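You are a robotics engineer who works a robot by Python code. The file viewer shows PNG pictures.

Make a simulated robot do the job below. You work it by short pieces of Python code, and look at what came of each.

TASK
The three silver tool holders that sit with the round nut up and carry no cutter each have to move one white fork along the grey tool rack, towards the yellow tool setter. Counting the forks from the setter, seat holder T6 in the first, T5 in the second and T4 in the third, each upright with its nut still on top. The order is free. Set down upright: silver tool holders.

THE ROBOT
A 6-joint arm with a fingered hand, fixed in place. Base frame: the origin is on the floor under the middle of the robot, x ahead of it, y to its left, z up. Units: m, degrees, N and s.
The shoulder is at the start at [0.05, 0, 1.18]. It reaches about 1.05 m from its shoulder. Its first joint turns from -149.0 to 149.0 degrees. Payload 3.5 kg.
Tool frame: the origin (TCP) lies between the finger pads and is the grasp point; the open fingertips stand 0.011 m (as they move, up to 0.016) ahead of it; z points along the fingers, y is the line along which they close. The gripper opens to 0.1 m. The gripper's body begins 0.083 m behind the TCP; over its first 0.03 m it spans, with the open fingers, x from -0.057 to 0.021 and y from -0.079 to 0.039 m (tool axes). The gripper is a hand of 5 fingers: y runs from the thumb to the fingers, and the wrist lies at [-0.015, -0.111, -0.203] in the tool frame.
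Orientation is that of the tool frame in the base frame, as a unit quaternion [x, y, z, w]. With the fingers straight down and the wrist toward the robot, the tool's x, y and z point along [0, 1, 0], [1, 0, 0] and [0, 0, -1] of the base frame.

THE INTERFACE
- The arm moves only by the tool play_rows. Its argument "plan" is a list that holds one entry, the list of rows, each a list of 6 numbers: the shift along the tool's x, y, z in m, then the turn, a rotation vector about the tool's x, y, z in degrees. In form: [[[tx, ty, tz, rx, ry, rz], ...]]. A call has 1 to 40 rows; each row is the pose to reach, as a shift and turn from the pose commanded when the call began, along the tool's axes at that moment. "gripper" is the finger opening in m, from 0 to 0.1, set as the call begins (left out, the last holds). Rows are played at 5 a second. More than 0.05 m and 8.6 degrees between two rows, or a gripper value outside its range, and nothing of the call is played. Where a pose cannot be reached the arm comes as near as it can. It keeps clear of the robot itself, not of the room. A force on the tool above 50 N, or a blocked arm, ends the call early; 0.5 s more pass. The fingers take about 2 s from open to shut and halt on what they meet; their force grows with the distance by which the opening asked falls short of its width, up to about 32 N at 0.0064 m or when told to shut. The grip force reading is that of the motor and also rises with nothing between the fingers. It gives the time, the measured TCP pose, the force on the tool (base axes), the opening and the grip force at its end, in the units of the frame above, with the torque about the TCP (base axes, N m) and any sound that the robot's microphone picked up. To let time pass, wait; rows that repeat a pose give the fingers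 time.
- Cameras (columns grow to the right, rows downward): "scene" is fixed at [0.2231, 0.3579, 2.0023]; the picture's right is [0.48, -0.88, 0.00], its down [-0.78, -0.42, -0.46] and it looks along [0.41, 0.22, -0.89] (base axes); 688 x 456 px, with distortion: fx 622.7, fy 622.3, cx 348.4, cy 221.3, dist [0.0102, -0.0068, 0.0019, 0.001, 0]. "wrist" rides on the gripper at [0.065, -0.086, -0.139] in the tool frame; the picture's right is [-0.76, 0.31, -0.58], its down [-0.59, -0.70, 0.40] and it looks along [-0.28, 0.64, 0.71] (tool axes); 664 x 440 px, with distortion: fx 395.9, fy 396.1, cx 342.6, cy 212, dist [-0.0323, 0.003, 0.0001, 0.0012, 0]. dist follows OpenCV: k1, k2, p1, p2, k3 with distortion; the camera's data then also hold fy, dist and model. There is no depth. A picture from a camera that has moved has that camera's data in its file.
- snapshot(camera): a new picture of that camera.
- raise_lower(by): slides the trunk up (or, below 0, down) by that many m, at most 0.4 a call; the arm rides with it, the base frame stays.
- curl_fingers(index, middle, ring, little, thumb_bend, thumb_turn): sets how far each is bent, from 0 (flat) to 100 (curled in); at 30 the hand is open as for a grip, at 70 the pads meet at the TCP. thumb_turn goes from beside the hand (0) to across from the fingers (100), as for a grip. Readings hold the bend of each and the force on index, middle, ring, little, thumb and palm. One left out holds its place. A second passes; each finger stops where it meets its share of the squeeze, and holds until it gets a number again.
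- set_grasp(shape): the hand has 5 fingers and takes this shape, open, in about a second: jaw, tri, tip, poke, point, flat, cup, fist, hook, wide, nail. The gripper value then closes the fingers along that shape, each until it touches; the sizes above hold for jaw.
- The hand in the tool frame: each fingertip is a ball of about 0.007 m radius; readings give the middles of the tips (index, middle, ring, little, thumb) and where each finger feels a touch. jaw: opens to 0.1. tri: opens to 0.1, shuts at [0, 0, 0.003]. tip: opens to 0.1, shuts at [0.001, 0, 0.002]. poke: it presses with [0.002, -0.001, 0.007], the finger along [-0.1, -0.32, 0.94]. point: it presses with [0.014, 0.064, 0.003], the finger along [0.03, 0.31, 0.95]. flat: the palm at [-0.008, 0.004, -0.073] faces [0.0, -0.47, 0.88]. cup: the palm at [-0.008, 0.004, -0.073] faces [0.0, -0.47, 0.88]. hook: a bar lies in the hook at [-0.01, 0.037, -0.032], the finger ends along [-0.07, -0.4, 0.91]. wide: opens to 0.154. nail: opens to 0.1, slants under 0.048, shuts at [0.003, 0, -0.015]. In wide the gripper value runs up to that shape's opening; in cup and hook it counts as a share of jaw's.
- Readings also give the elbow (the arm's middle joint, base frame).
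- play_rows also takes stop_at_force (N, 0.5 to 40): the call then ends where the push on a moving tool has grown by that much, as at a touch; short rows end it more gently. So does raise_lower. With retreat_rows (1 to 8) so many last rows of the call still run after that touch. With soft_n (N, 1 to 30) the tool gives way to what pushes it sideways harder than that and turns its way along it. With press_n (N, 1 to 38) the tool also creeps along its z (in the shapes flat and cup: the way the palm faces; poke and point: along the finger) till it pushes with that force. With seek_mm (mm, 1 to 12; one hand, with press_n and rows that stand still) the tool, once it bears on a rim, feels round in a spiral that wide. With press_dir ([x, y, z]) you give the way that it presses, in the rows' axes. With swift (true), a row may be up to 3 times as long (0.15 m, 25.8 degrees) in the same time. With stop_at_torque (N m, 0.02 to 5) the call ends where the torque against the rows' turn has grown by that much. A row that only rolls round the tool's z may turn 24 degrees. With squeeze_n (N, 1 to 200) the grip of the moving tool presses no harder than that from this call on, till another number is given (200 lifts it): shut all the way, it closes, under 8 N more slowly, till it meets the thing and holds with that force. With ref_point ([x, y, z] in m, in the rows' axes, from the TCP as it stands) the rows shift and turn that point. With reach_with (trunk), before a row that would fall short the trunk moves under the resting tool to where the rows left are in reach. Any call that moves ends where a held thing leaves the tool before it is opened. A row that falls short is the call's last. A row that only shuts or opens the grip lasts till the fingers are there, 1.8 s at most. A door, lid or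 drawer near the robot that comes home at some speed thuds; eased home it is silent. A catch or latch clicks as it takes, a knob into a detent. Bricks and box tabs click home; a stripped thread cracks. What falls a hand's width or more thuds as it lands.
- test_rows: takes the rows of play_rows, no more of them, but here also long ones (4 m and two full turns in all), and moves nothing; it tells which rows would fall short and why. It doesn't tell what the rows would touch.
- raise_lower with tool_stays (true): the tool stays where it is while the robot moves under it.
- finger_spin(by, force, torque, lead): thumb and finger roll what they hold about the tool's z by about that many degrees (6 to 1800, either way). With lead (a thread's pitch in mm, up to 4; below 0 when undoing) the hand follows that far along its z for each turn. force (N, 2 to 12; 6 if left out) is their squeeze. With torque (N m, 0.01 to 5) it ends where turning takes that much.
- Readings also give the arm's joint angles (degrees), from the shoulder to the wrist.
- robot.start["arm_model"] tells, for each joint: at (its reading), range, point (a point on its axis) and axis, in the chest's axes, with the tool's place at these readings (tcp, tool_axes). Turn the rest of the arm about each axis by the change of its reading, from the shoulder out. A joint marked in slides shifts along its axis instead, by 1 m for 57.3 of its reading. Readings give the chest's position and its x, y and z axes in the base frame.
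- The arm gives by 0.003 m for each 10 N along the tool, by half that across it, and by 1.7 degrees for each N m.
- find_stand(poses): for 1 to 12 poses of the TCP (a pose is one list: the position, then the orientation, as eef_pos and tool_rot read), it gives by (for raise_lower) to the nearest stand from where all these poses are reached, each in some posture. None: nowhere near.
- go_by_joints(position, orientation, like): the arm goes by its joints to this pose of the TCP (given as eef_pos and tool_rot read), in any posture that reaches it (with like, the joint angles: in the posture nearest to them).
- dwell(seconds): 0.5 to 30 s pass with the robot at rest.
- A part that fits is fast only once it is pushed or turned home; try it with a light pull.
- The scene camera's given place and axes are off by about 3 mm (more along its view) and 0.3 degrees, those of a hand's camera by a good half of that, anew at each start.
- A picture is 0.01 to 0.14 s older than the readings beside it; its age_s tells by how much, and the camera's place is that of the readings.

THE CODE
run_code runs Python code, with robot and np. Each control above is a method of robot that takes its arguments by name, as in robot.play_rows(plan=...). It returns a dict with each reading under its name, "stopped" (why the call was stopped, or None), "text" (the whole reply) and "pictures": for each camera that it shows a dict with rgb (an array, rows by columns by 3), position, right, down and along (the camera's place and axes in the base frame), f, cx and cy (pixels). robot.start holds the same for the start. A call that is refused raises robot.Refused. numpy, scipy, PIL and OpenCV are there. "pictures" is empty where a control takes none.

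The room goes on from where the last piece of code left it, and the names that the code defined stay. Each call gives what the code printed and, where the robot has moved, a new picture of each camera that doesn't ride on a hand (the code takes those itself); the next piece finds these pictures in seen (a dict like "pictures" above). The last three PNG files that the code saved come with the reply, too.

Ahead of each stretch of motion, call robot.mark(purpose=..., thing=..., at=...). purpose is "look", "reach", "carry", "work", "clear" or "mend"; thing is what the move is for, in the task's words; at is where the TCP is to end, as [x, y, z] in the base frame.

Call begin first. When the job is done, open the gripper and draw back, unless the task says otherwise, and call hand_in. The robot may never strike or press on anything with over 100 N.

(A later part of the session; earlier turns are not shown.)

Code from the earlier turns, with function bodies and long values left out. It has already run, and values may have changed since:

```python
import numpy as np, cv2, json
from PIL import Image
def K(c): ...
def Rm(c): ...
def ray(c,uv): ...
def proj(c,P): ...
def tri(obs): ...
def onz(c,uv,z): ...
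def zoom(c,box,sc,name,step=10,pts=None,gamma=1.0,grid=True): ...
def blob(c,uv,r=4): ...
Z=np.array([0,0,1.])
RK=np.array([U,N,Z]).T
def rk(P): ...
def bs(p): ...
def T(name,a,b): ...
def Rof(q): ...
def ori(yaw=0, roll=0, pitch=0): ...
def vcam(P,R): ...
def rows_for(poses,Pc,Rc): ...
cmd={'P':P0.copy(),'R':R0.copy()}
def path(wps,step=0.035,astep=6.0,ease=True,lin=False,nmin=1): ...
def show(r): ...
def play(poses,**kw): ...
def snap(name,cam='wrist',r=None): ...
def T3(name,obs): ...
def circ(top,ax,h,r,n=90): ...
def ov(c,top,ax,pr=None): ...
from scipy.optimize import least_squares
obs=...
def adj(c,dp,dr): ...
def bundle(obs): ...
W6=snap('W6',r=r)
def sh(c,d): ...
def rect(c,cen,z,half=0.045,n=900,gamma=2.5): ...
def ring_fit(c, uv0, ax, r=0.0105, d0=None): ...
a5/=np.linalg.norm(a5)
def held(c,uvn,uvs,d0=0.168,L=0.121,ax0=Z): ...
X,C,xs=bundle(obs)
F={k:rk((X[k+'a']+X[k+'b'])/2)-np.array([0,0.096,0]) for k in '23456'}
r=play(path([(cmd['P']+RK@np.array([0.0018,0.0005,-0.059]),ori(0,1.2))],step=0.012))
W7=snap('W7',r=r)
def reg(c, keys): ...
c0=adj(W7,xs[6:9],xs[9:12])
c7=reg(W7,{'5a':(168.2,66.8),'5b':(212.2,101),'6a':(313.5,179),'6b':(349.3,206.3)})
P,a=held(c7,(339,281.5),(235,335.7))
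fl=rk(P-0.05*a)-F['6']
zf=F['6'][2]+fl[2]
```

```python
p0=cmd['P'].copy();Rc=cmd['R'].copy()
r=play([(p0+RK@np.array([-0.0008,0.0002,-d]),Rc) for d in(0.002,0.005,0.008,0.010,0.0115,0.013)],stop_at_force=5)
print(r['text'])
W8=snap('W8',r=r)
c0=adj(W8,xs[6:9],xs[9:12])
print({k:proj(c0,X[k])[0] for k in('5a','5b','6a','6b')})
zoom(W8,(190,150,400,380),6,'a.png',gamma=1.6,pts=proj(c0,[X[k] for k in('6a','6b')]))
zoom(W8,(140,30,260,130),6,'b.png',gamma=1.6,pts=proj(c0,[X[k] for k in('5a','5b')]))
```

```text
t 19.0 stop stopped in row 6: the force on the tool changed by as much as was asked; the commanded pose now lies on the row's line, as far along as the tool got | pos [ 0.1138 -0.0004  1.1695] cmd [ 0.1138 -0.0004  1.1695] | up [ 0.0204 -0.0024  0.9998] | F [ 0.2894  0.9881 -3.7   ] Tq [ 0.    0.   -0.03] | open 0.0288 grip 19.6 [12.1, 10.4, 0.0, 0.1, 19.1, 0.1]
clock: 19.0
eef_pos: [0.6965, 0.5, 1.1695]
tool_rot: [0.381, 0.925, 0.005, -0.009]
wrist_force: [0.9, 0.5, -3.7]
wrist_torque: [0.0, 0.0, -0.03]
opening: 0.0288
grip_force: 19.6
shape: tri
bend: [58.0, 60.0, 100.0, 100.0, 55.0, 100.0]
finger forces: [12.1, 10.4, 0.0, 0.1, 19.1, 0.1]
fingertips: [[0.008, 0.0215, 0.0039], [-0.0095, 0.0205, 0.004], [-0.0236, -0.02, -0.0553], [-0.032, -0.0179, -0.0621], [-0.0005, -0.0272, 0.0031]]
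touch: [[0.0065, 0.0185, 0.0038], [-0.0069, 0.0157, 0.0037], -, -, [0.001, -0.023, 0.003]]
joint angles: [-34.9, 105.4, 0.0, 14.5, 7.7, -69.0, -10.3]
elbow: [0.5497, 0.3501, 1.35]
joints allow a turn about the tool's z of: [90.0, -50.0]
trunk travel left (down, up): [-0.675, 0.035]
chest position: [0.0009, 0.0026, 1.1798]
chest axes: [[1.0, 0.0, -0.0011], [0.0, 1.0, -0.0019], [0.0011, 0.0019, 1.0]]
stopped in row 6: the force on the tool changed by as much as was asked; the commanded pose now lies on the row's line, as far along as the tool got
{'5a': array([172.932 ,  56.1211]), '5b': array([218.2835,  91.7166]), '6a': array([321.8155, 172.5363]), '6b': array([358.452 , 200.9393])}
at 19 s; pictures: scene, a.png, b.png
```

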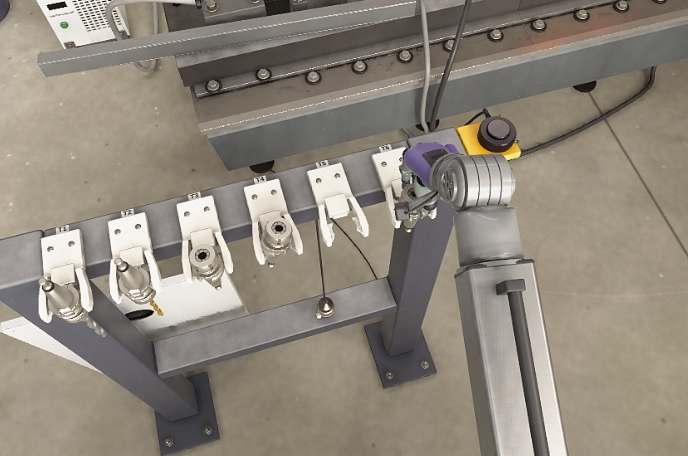

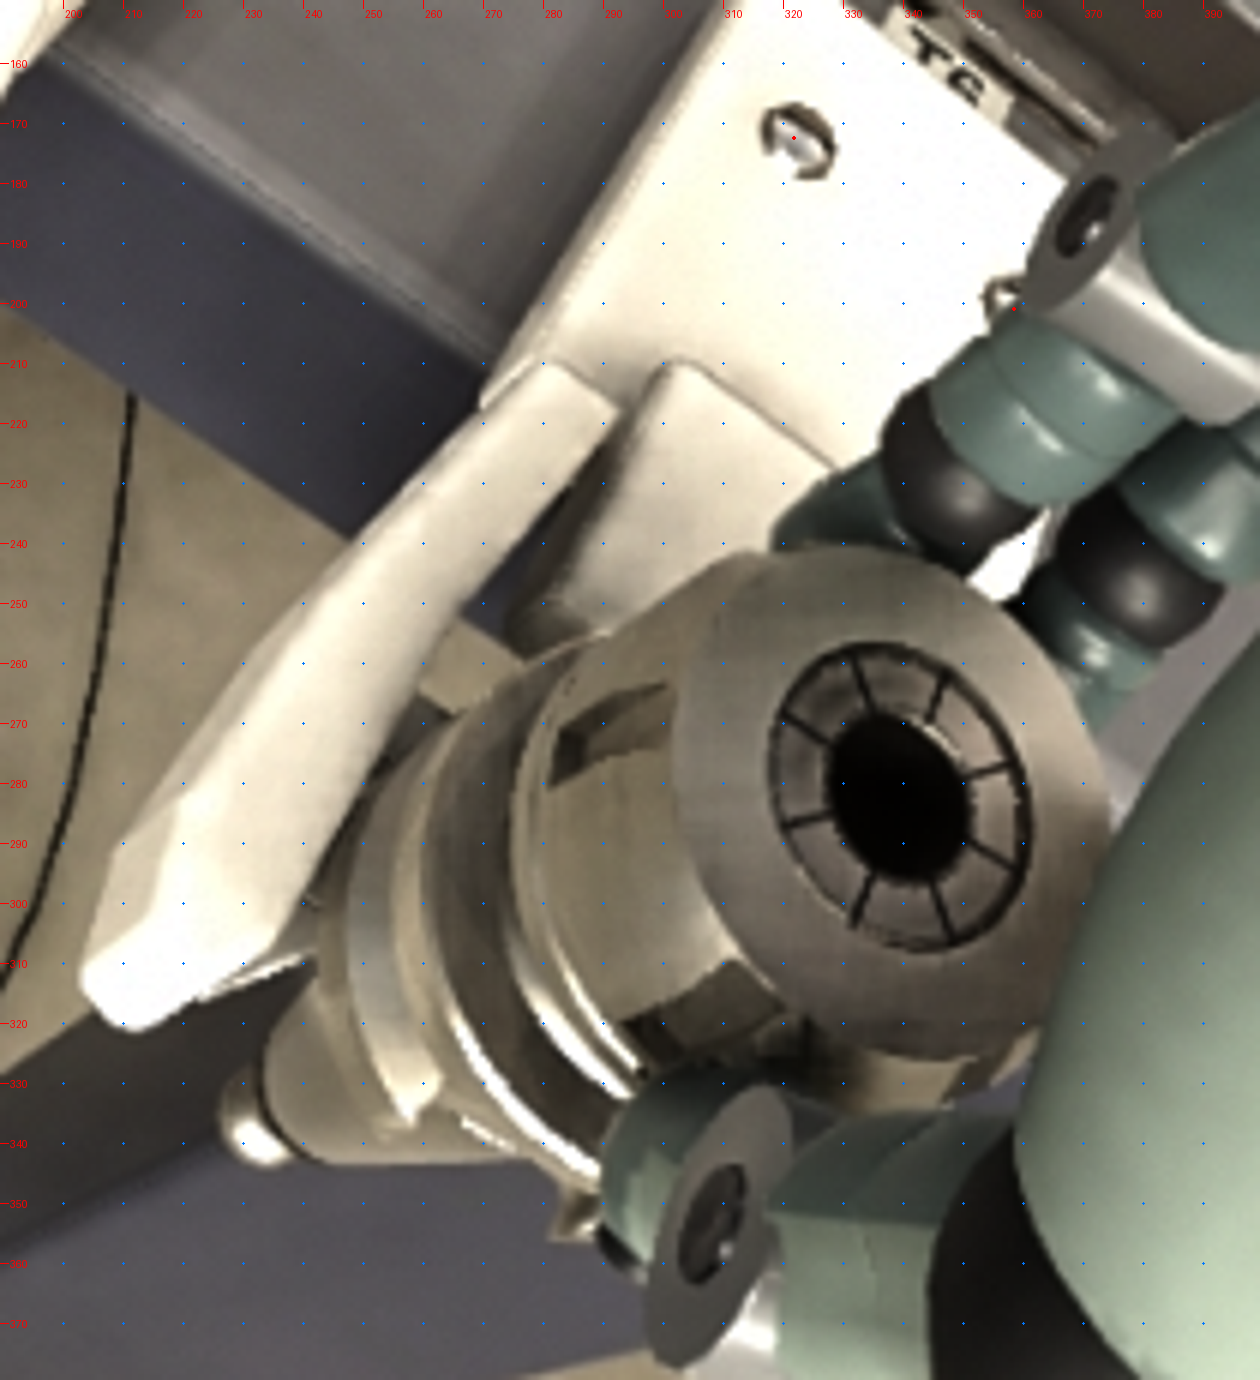

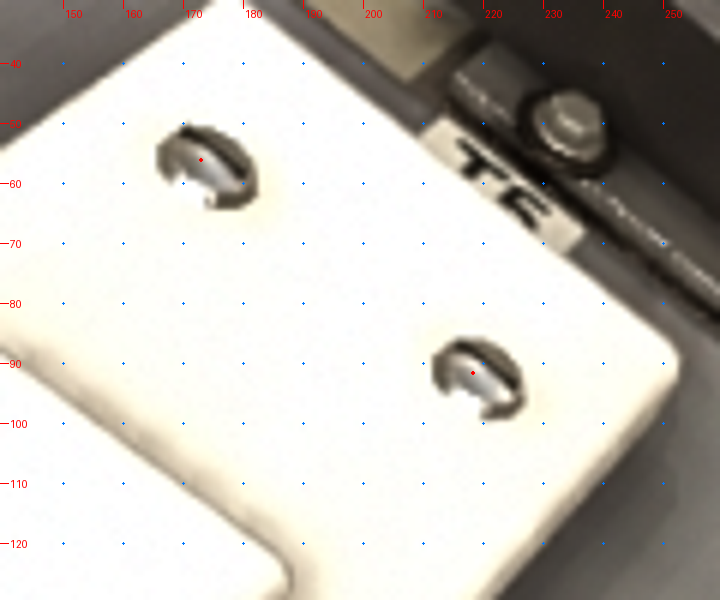

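```python
c8=reg(W8,{'5a':(174,57.5),'5b':(219.2,92.7),'6a':(322.5,173)})
P,a=held(c8,(339.7,282),(233.5,335.3));fl=rk(P-0.05*a)-F['6'];print(rk(P),a@RK,'flange',fl)
if fl[2]<0.004 and a[2]>0.998:
    robot.mark(purpose='clear',thing='silver tool holder T6',at=[float(x) for x in bs((0.113,0,1.215))])
    r=play([(cmd['P']-Z*0.0006,cmd['R'])],gripper=0.066)
    W9=snap('W9',r=r)
    c0=adj(W9,xs[6:9],xs[9:12])
    zoom(W9,(190,150,400,380),6,'a.png',gamma=1.6,pts=np.vstack([proj(c0,[X[k] for k in('6a','6b')]),ov(c0,P,a)]))
```

```text
[ 0.1136 -0.0002  1.1786] [0.0084 0.0092 0.9999] flange [-0.0006 -0.0002  0.0022]
t 20.9 stop None | pos [ 0.1138 -0.0015  1.1704] cmd [ 0.1138 -0.0004  1.1689] | up [ 0.0204 -0.0024  0.9998] | F [-0.4992 -0.6331 -0.2   ] Tq [ 0.0071  0.007  -0.02  ] | open 0.0678 grip 0.1 [0.0, 0.0, 0.1, 0.0, 0.0, 0.1]
at 21 s; pictures: scene, a.png
```

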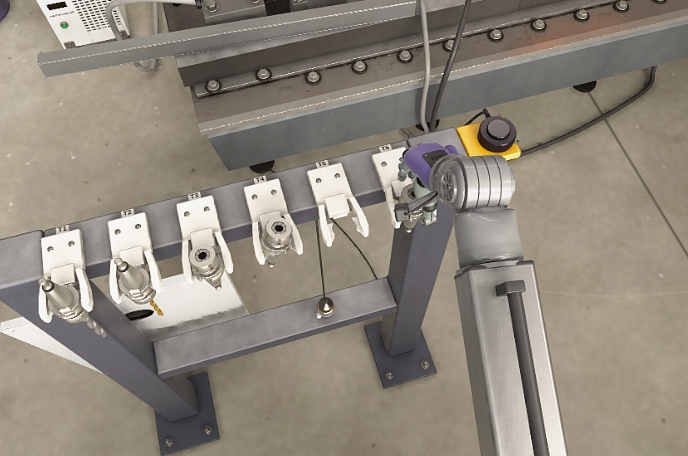

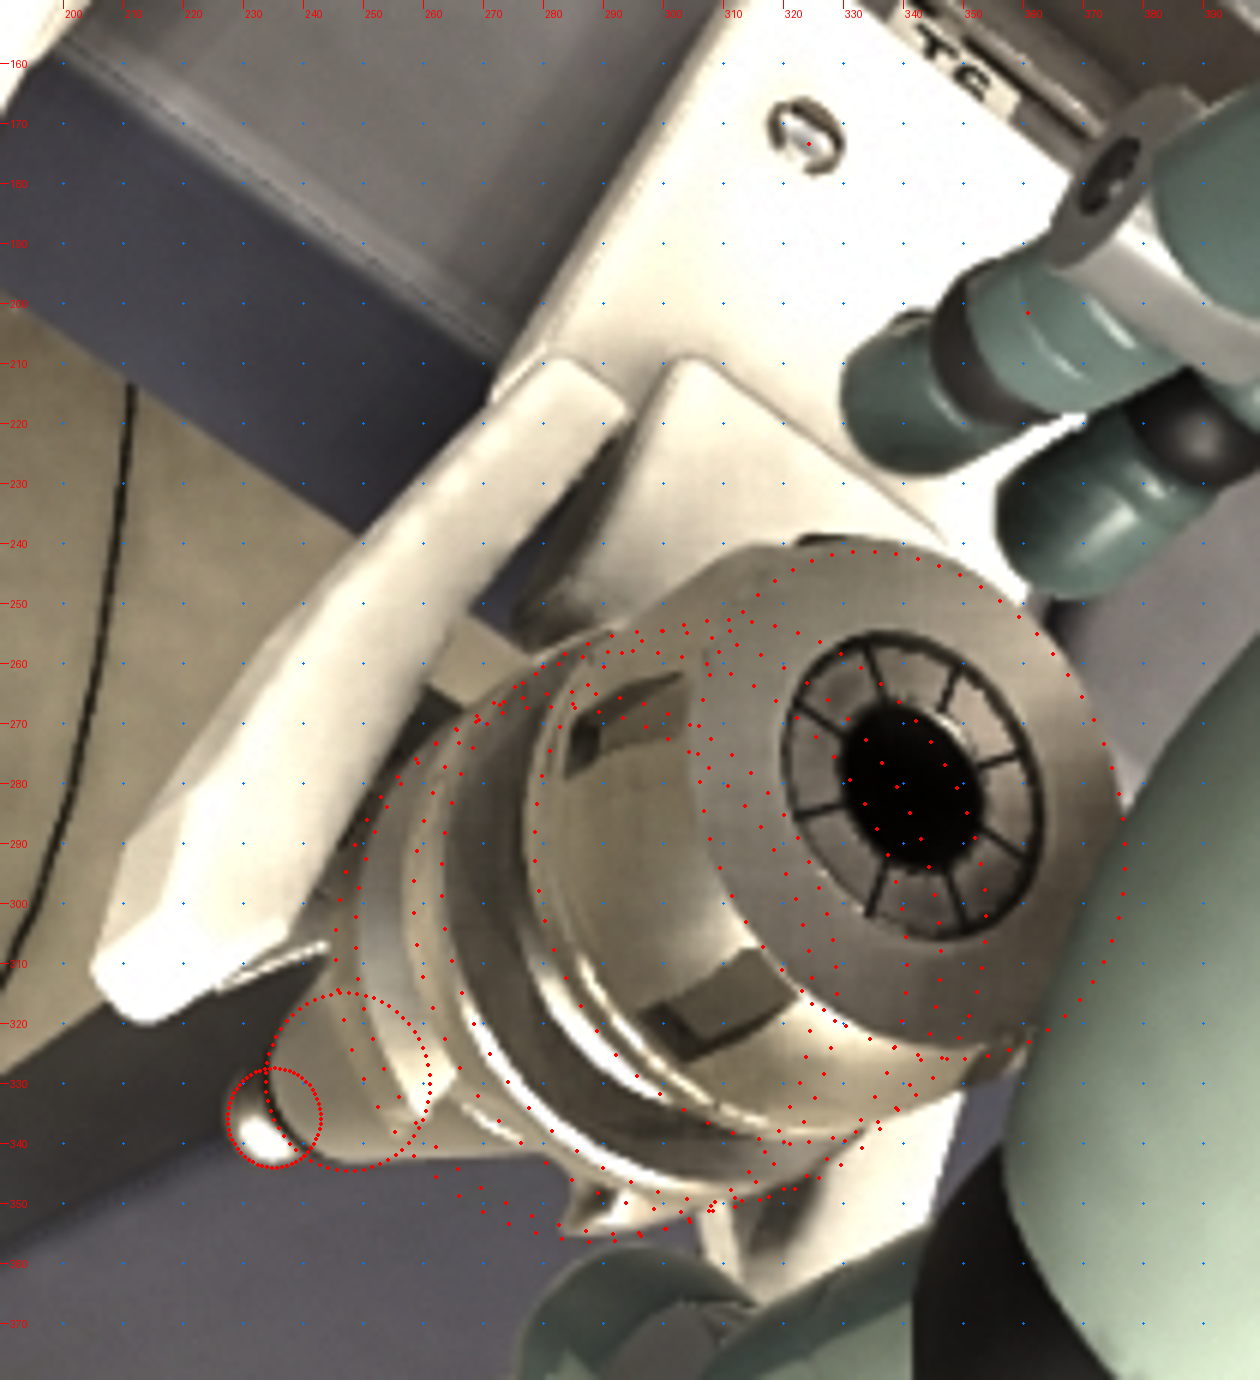

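```python
cmd['P']=cmd['P']+RK@np.array([0,-0.0005,0.001])
a4=X['n4']-X['s4'];a4/=np.linalg.norm(a4);print(rk(X['n4']),a4@RK)
R4=ori(0,12.0,0.0);ax=-R4[:,2]
g4=X['n4']-ax*0.008-R4[:,0]*0.0008
r=play(path([(bs((0.112,-0.001,1.205)),ori(0,1.5))],step=0.018,ease=False))
robot.mark(purpose='reach',thing='silver tool holder T5 (now in the third fork)',at=[float(x) for x in g4])
r=play(path([(bs((0.075,-0.001,1.222)),ori(0,3)),(bs((-0.05,0,1.226)),ori(0,10)),(g4+ax*0.036,R4),(g4+ax*0.015,R4),(g4,R4)],step=0.025,astep=4),gripper=0.066)
W10=snap('W10',r=r)
c0=adj(W10,xs[6:9],xs[9:12])
print('nut in tool',W10['R'].T@(X['n4']-W10['tcp']))
zoom(W10,(190,150,400,400),5,'a.png',gamma=1.6,pts=np.vstack([proj(c0,[X[k] for k in('4a','4b')]),ov(c0,X['n4'],a4)]))
```

```text
[-0.0997  0.0008  1.1815] [ 0.2146 -0.0027  0.9767]
t 21.9 stop None | pos [ 0.111  -0.0012  1.2046] cmd [ 0.112 -0.001  1.205] | up [0.0271 0.0025 0.9996] | F [0.0028 0.4243 0.1   ] Tq [ 0.007  -0.0071 -0.03  ] | open 0.0678 grip 0.1 [0.0, 0.1, 0.1, 0.0, 0.0, 0.0]
t 25.1 stop None | pos [-0.1012  0.0002  1.1749] cmd [-0.1006  0.0008  1.1735] | up [ 0.2042 -0.0003  0.9789] | F [0.1442 0.4233 0.7   ] Tq [ 0.0001  0.0141 -0.04  ] | open 0.0678 grip 0.1 [0.0, 0.0, 0.0, 0.0, 0.0, 0.0]
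nut in tool [-0.0001  0.0006 -0.0068]
at 25 s; pictures: scene, a.png
```

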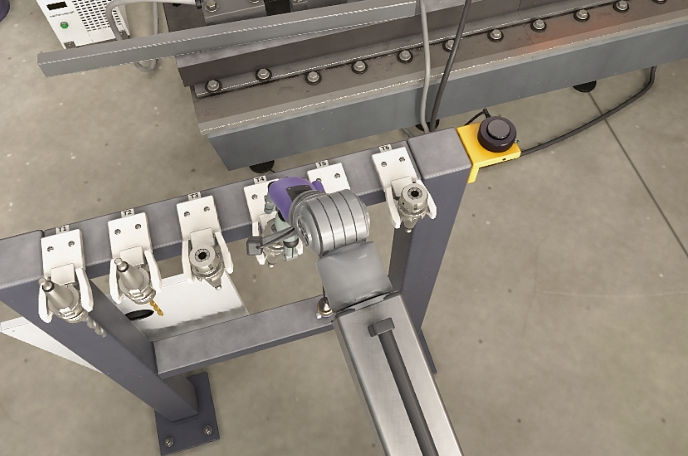

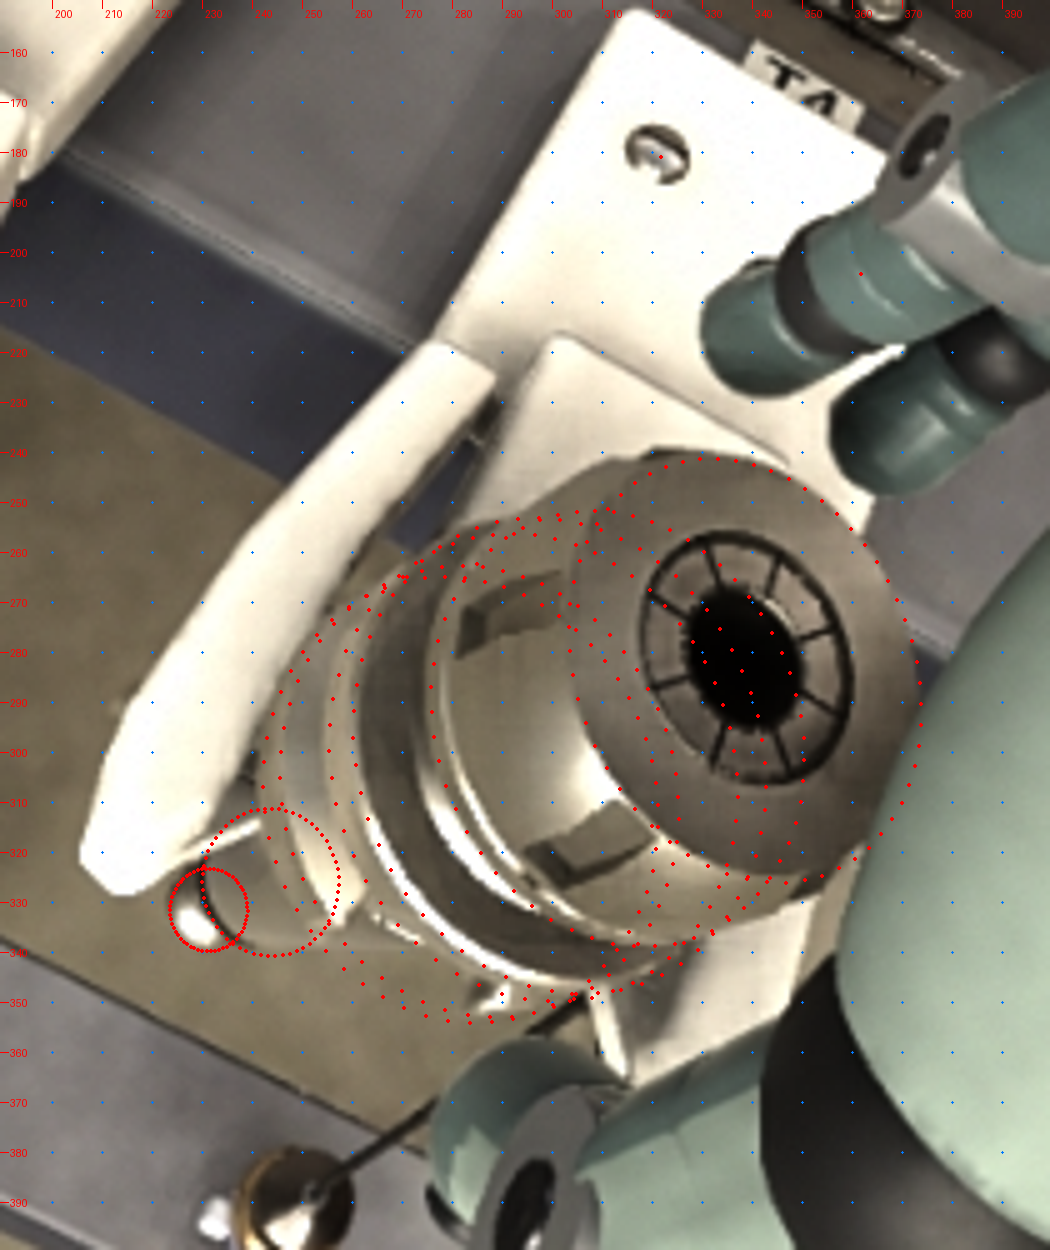

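```python
r=play([(cmd['P'],cmd['R'])],gripper=0.0,squeeze_n=20)
print(r['touch'])
ff=r['finger forces']
if 0.024<r['opening']<0.04 and min(ff[0],ff[1],ff[4])>4:
    robot.mark(purpose='carry',thing='silver tool holder T5 to the second fork',at=[float(x) for x in bs((0.0015,-0.0005,1.171))])
    u4=F['4'][0];u5=F['5'][0]+0.0008
    wps=[(cmd['P']+ax*0.012,ori(0,11.5)),(bs((u4+0.009,0.0005,1.21)),ori(0,7.5)),(bs((u4+0.006,0.0003,1.24)),ori(0,3.5)),(bs((u4+0.012,0,1.264)),ori(0,1.7)),(bs(((u4+u5)/2,0,1.274)),ori(0,1.2)),(bs((u5-0.009,-0.0003,1.264)),ori(0,1.2)),(bs((u5,-0.0005,1.238)),ori(0,1.2)),(bs((u5,-0.0005,1.21)),ori(0,1.2)),(bs((u5,-0.0005,1.1815)),ori(0,1.2))]
    r=play(path(wps,step=0.017,astep=3))
    print(r['touch'])
    W11=snap('W11',r=r)
    c0=adj(W11,xs[6:9],xs[9:12])
    print({k:proj(c0,X[k])[0] for k in('4a','4b','5a','5b')})
    zoom(W11,(190,150,400,380),6,'a.png',gamma=1.6,pts=proj(c0,[X[k] for k in('5a','5b')]))
    zoom(W11,(140,30,260,130),6,'b.png',gamma=1.6,pts=proj(c0,[X[k] for k in('4a','4b')]))
```

```text
t 27.4 stop None | pos [-0.1017  0.0005  1.1742] cmd [-0.1006  0.0008  1.1735] | up [ 0.2033 -0.0032  0.9791] | F [0.0833 1.9087 0.4   ] Tq [ 0.0426  0.028  -0.04  ] | open 0.0288 grip 20.5 [10.8, 10.2, 0.0, 0.0, 17.4, 0.1]
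[[0.0085, 0.0197, 0.0047], [-0.0058, 0.0173, 0.0039], None, None, [0.0006, -0.0221, 0.0031]]
t 31.8 stop None | pos [ 0.0013 -0.0016  1.1816] cmd [ 0.0017 -0.0005  1.1815] | up [0.02   0.0039 0.9998] | F [-0.1377  0.5666 -4.3   ] Tq [-0.0004 -0.0566  0.02  ] | open 0.0277 grip 19.5 [11.2, 8.2, 0.1, 0.1, 19.3, 0.0]
[[0.0094, 0.0193, 0.0038], [-0.0059, 0.016, 0.0039], None, None, [0.0032, -0.0221, 0.0026]]
{'4a': array([176.5472,  74.2127]), '4b': array([220.1933, 107.6037]), '5a': array([314.2381, 179.9048]), '5b': array([350.0022, 207.588 ])}
at 32 s; pictures: scene, a.png, b.png
```

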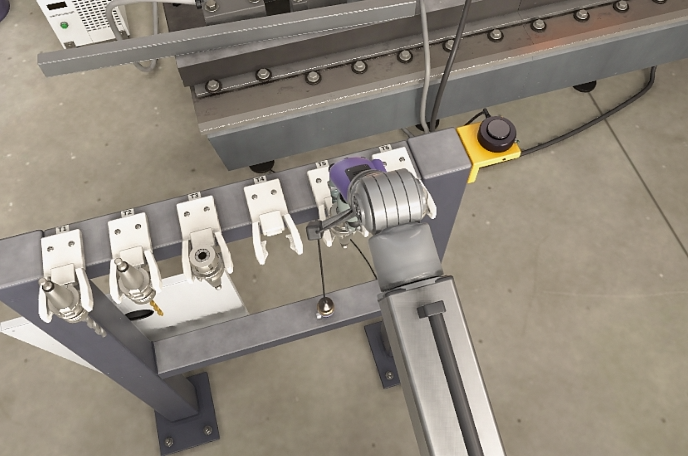

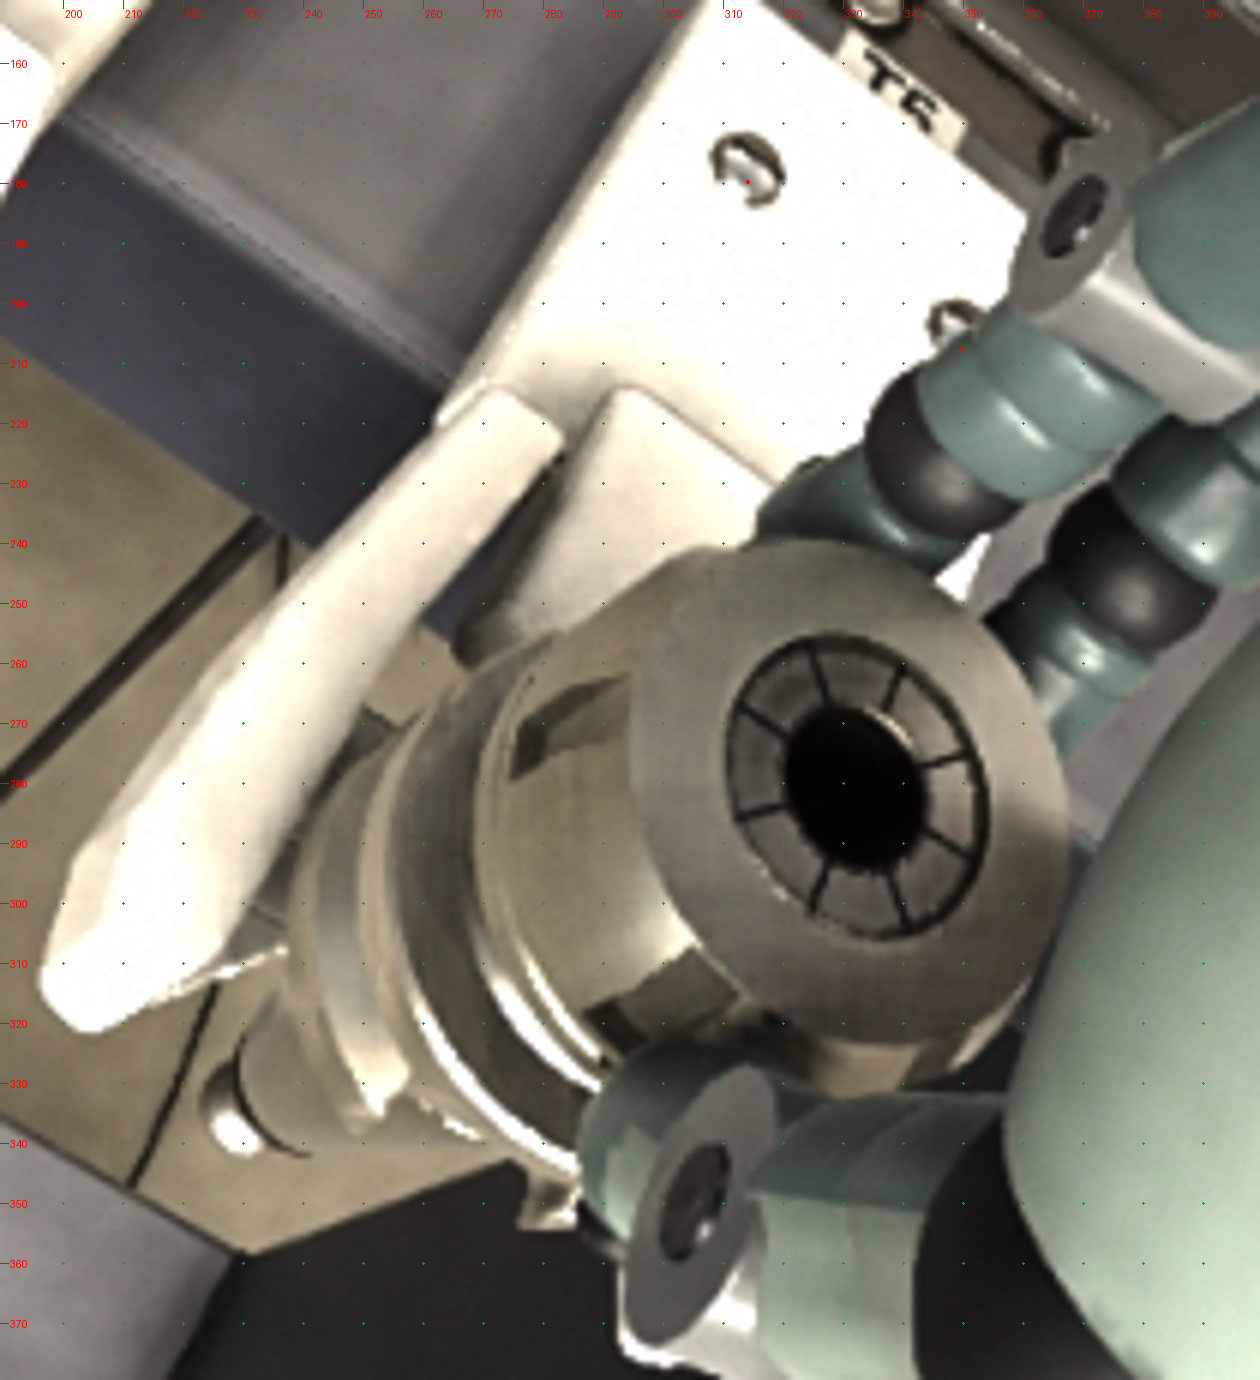

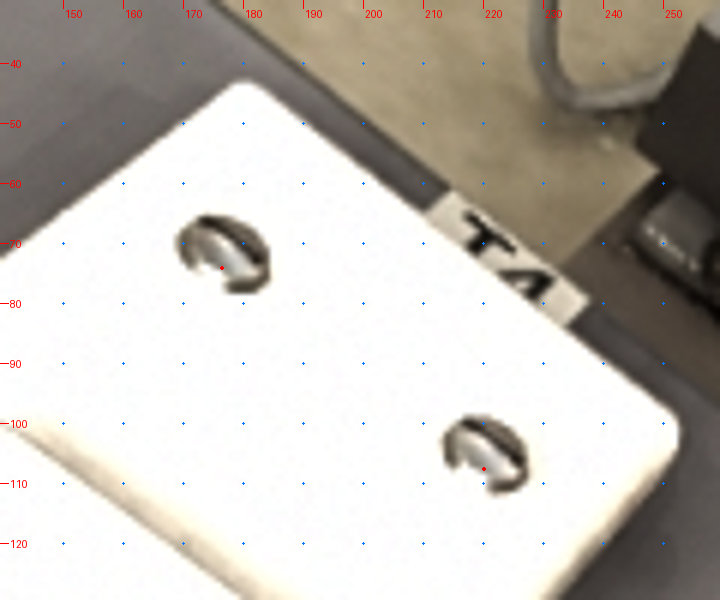

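```python
c11=reg(W11,{'4a':(176.8,71.9),'4b':(220.5,105.2),'5a':(314.2,177.8),'5b':(350,205)})
P,a=held(c11,(332.5,280.5),(230,334));fl=rk(P-0.05*a)-F['5'];print(rk(P),a@RK,'flange',fl)
zf=F['5'][2]+fl[2]
Image.fromarray(np.hstack([rect(c11,F['5'],1.135,n=700,gamma=1.5),rect(c11,F['5'],zf,n=700,gamma=1.5)])).save('a.png')
Image.fromarray(np.hstack([rect(c11,F['4'],1.135,n=700),rect(c11,F['4'],1.128,n=700)])).save('b.png')
zoom(W11,(200,220,400,380),6,'c.png',gamma=1.3,pts=ov(c11,P,a),grid=False)
```

```text
[-0.0006 -0.0003  1.1861] [0.0041 0.0146 0.9999] flange [-0.0016 -0.0011  0.0097]
at 32 s; pictures: a.png, b.png, c.png
```

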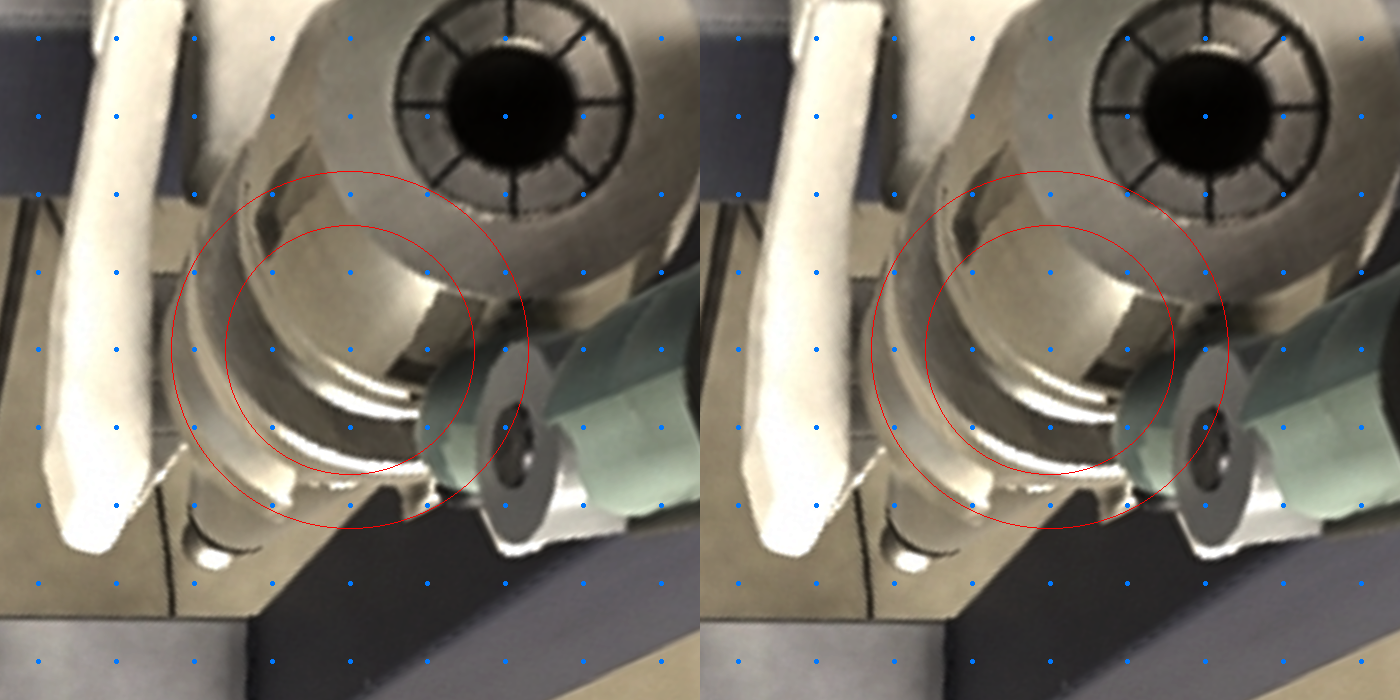

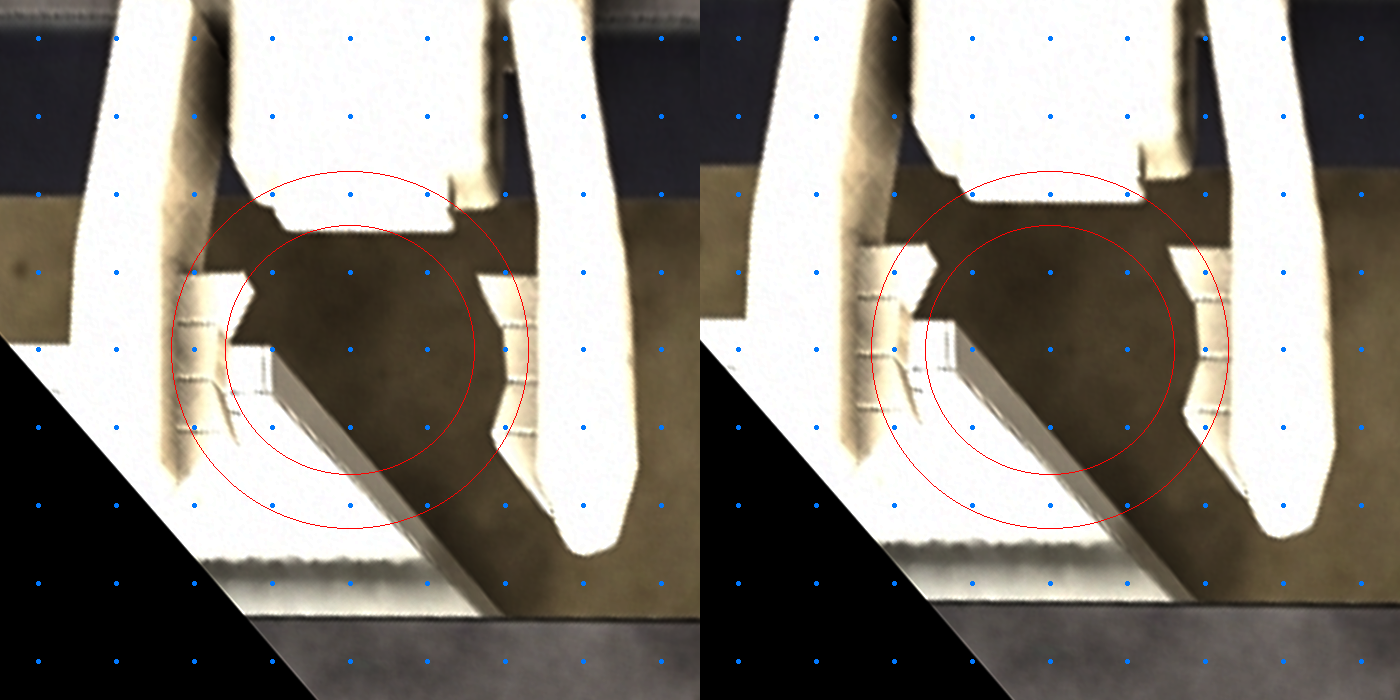

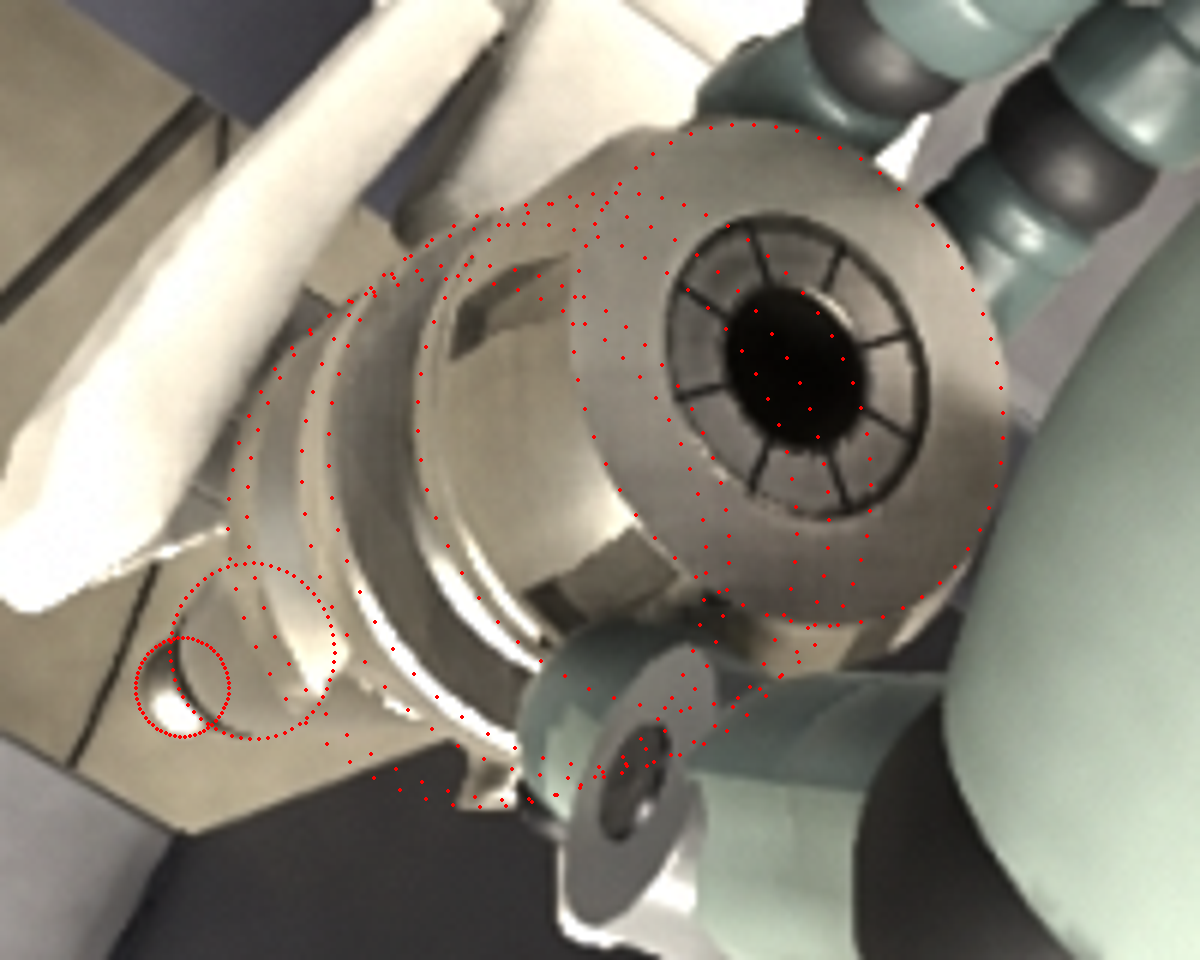

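```python
p0=cmd['P'].copy();Rc=cmd['R'].copy();z0=W11['tcp'][2]
r=play([(p0+RK@np.array([0.0012,0.0006,-d]),Rc) for d in(0.0003,0.003,0.0055,0.0075,0.009,0.0105)],stop_at_force=5)
W12=snap('W12',r=r)
drop=z0-r['eef_pos'][2];print('drop',drop)
def holes(c,keys,ref=None):
    # find the screw holes by matching with picture W11
    c0=adj(c,xs[6:9],xs[9:12]);out={}
    g=cv2.cvtColor(c['rgb'],cv2.COLOR_RGB2GRAY).astype(np.float32)
    for k in keys:
        q=proj(c0,X[k])[0];u,v=int(round(q[0])),int(round(q[1]));R_=13
        Pp=g[v-R_:v+R_+1,u-R_:u+R_+1];m=(Pp<np.median(Pp)-45).astype(np.uint8)
        pts=np.argwhere(m)[:,::-1].astype(np.float32);hull=cv2.convexHull(pts);M=cv2.moments(hull)
        out[k]=(u-R_+M['m10']/M['m00'],v-R_+M['m01']/M['m00'])
    return out
print(holes(W11,['4a','4b','5a']))
c12=reg(W12,holes(W12,['4a','4b','5a']))
P,a=held(c12,(333,281),(229.5,334));fl=rk(P-0.05*a)-F['5'];print(rk(P),a@RK,'flange',fl)
if fl[2]<0.0037 and drop>0.006:
    robot.mark(purpose='clear',thing='silver tool holder T5',at=[float(x) for x in bs((0.002,0,1.205))])
    r=play([(cmd['P']-Z*0.0006,cmd['R'])],gripper=0.066)
W13=snap('W13',r=r)
c13=reg(W13,holes(W13,['4a','4b','5a']))
zoom(W13,(190,150,400,380),6,'a.png',gamma=1.6,pts=np.vstack([ov(c13,bs(F['5']+[0,0,0.0522]),Z)]))
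```

```text
t 33.2 stop None | pos [ 0.0032 -0.0022  1.1735] cmd [0.0029 0.0001 1.171 ] | up [0.02   0.0039 0.9998] | F [ 0.7848  1.0555 -1.1   ] Tq [ 0.0002  0.0283 -0.03  ] | open 0.0278 grip 20.1 [12.0, 11.0, 0.1, 0.0, 19.5, 0.1]
drop 0.008099999999999996
{'4a': (176.99636363636364, 71.74545454545455), '4b': (220.7410468319559, 105.05509641873277), '5a': (314.2456140350877, 177.5023923444976)}
[ 0.0012 -0.0004  1.1784] [0.0114 0.0163 0.9998] flange [-0.0002 -0.0013  0.002 ]
t 35.4 stop None | pos [ 0.0012 -0.0016  1.1714] cmd [0.0029 0.0001 1.1704] | up [0.0219 0.0046 0.9998] | F [-0.1414  0.0009  0.    ] Tq [0.0143 0.0282 0.01  ] | open 0.0671 grip 0.1 [0.0, 0.0, 0.0, 0.0, 0.1, 0.0]
at 35 s; pictures: scene, a.png
```

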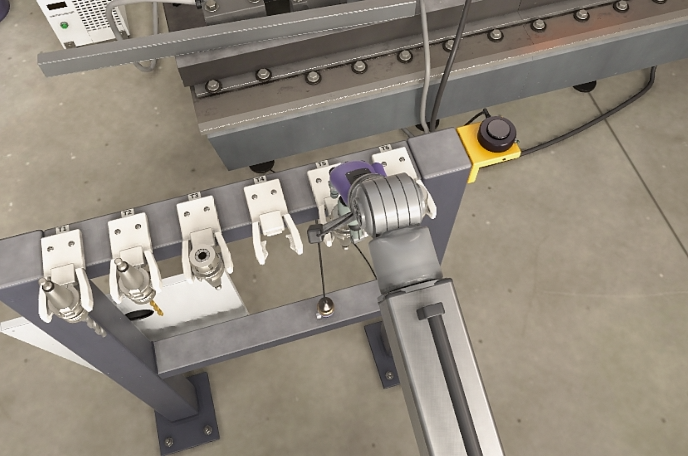

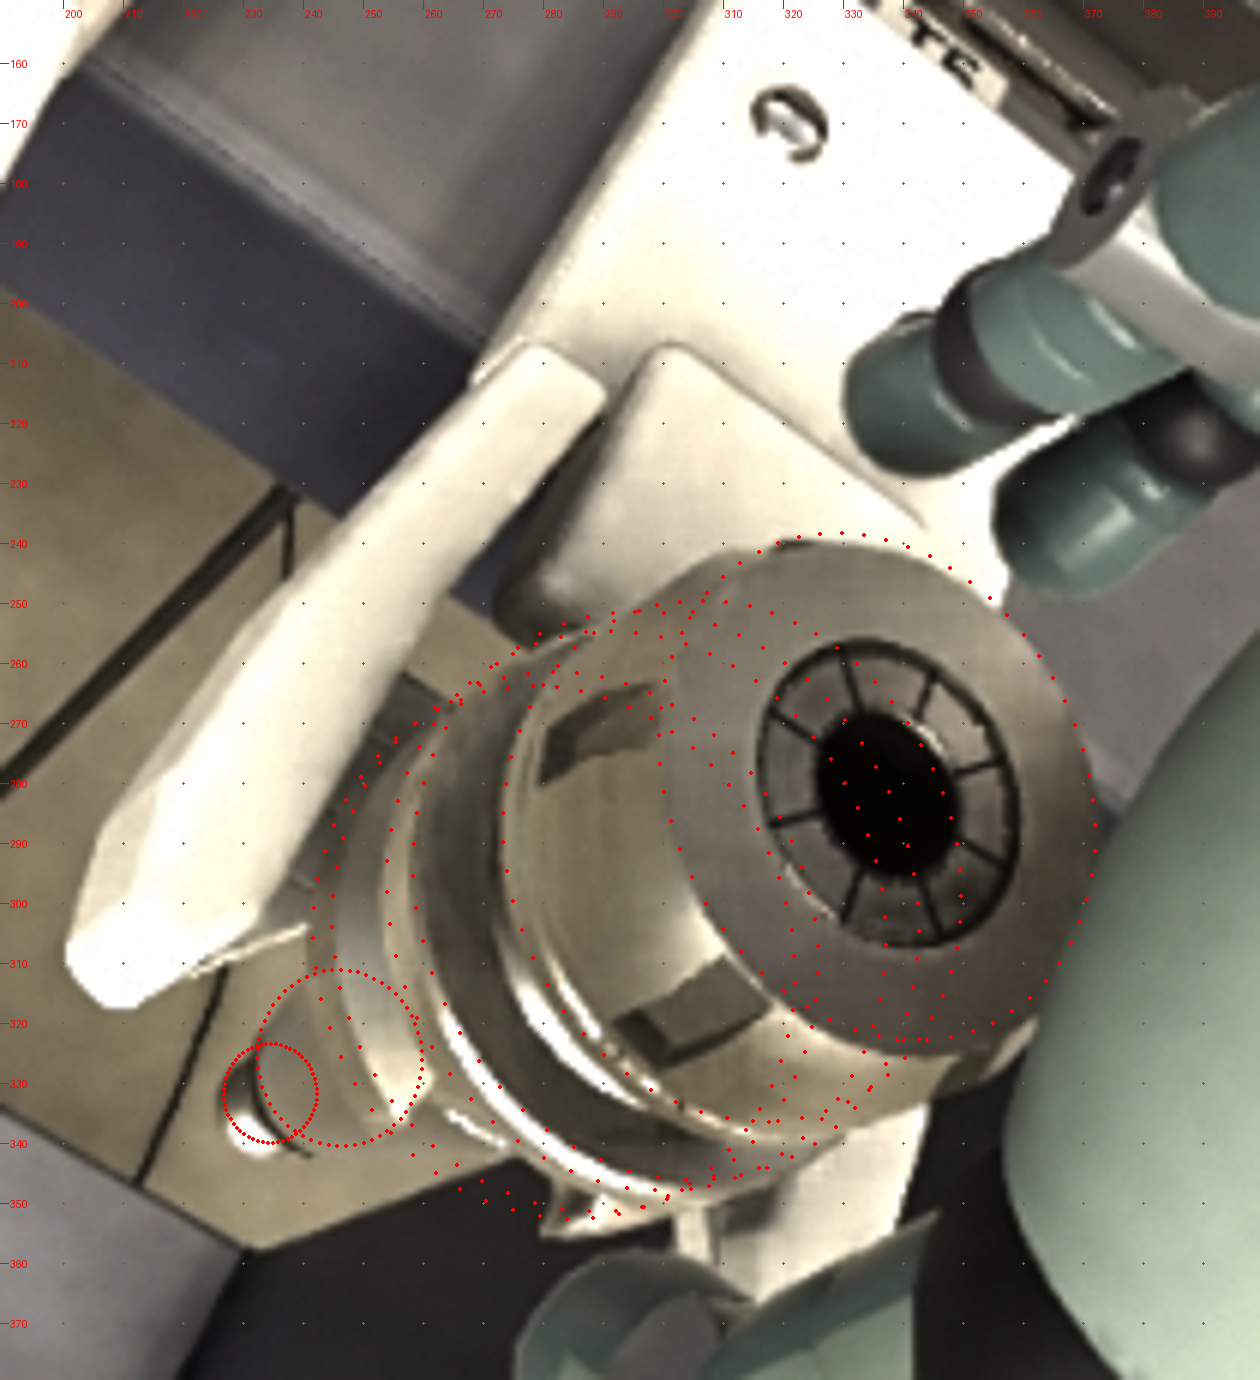

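```python
cmd['P']=cmd['P']+RK@np.array([-0.0005,-0.001,0.001])
print(rk(X['n3']))
R3=ori(0,0,0.2);ax=-R3[:,2]
g3=X['n3']-ax*0.008-R3[:,0]*0.0012+R3[:,1]*0.0003
r=play(path([(bs((0.001,-0.001,1.205)),ori(0,1.0))],step=0.018,ease=False))
robot.mark(purpose='reach',thing='silver tool holder T4 (now in the fourth fork)',at=[float(x) for x in g3])
r=play(path([(bs((-0.04,-0.003,1.22)),ori(0,0.8)),(bs((-0.17,-0.008,1.222)),ori(0,0.2)),(g3+ax*0.034,R3),(g3+ax*0.015,R3),(g3,R3)],step=0.025,astep=4),gripper=0.066)
W14=snap('W14',r=r)
c0=adj(W14,xs[6:9],xs[9:12])
print('nut in tool',W14['R'].T@(X['n3']-W14['tcp']))
zoom(W14,(190,150,400,400),5,'a.png',gamma=1.6,pts=np.vstack([proj(c0,[X[k] for k in('3a','3b')]),ov(c0,X['n3'],Z)]))
```

```text
[-0.2171 -0.0092  1.1794]
t 36.4 stop None | pos [ 0.0014 -0.0016  1.2053] cmd [ 0.001 -0.001  1.205] | up [0.02   0.0039 0.9998] | F [ 1.3411 -0.3624  0.    ] Tq [ 0.0494 -0.0215  0.03  ] | open 0.0675 grip 0.1 [0.1, 0.0, 0.0, 0.0, 0.0, 0.1]
t 39.9 stop None | pos [-0.2155 -0.0094  1.1711] cmd [-0.2159 -0.0089  1.1714] | up [-0.0022 -0.0052  1.    ] | F [ 0.3549  0.2098 -0.2   ] Tq [ 0.0071  0.007  -0.02  ] | open 0.0675 grip 0.0 [0.0, 0.0, 0.1, 0.0, 0.0, 0.0]
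nut in tool [ 0.0015  0.0002 -0.0083]
at 40 s; pictures: scene, a.png
```

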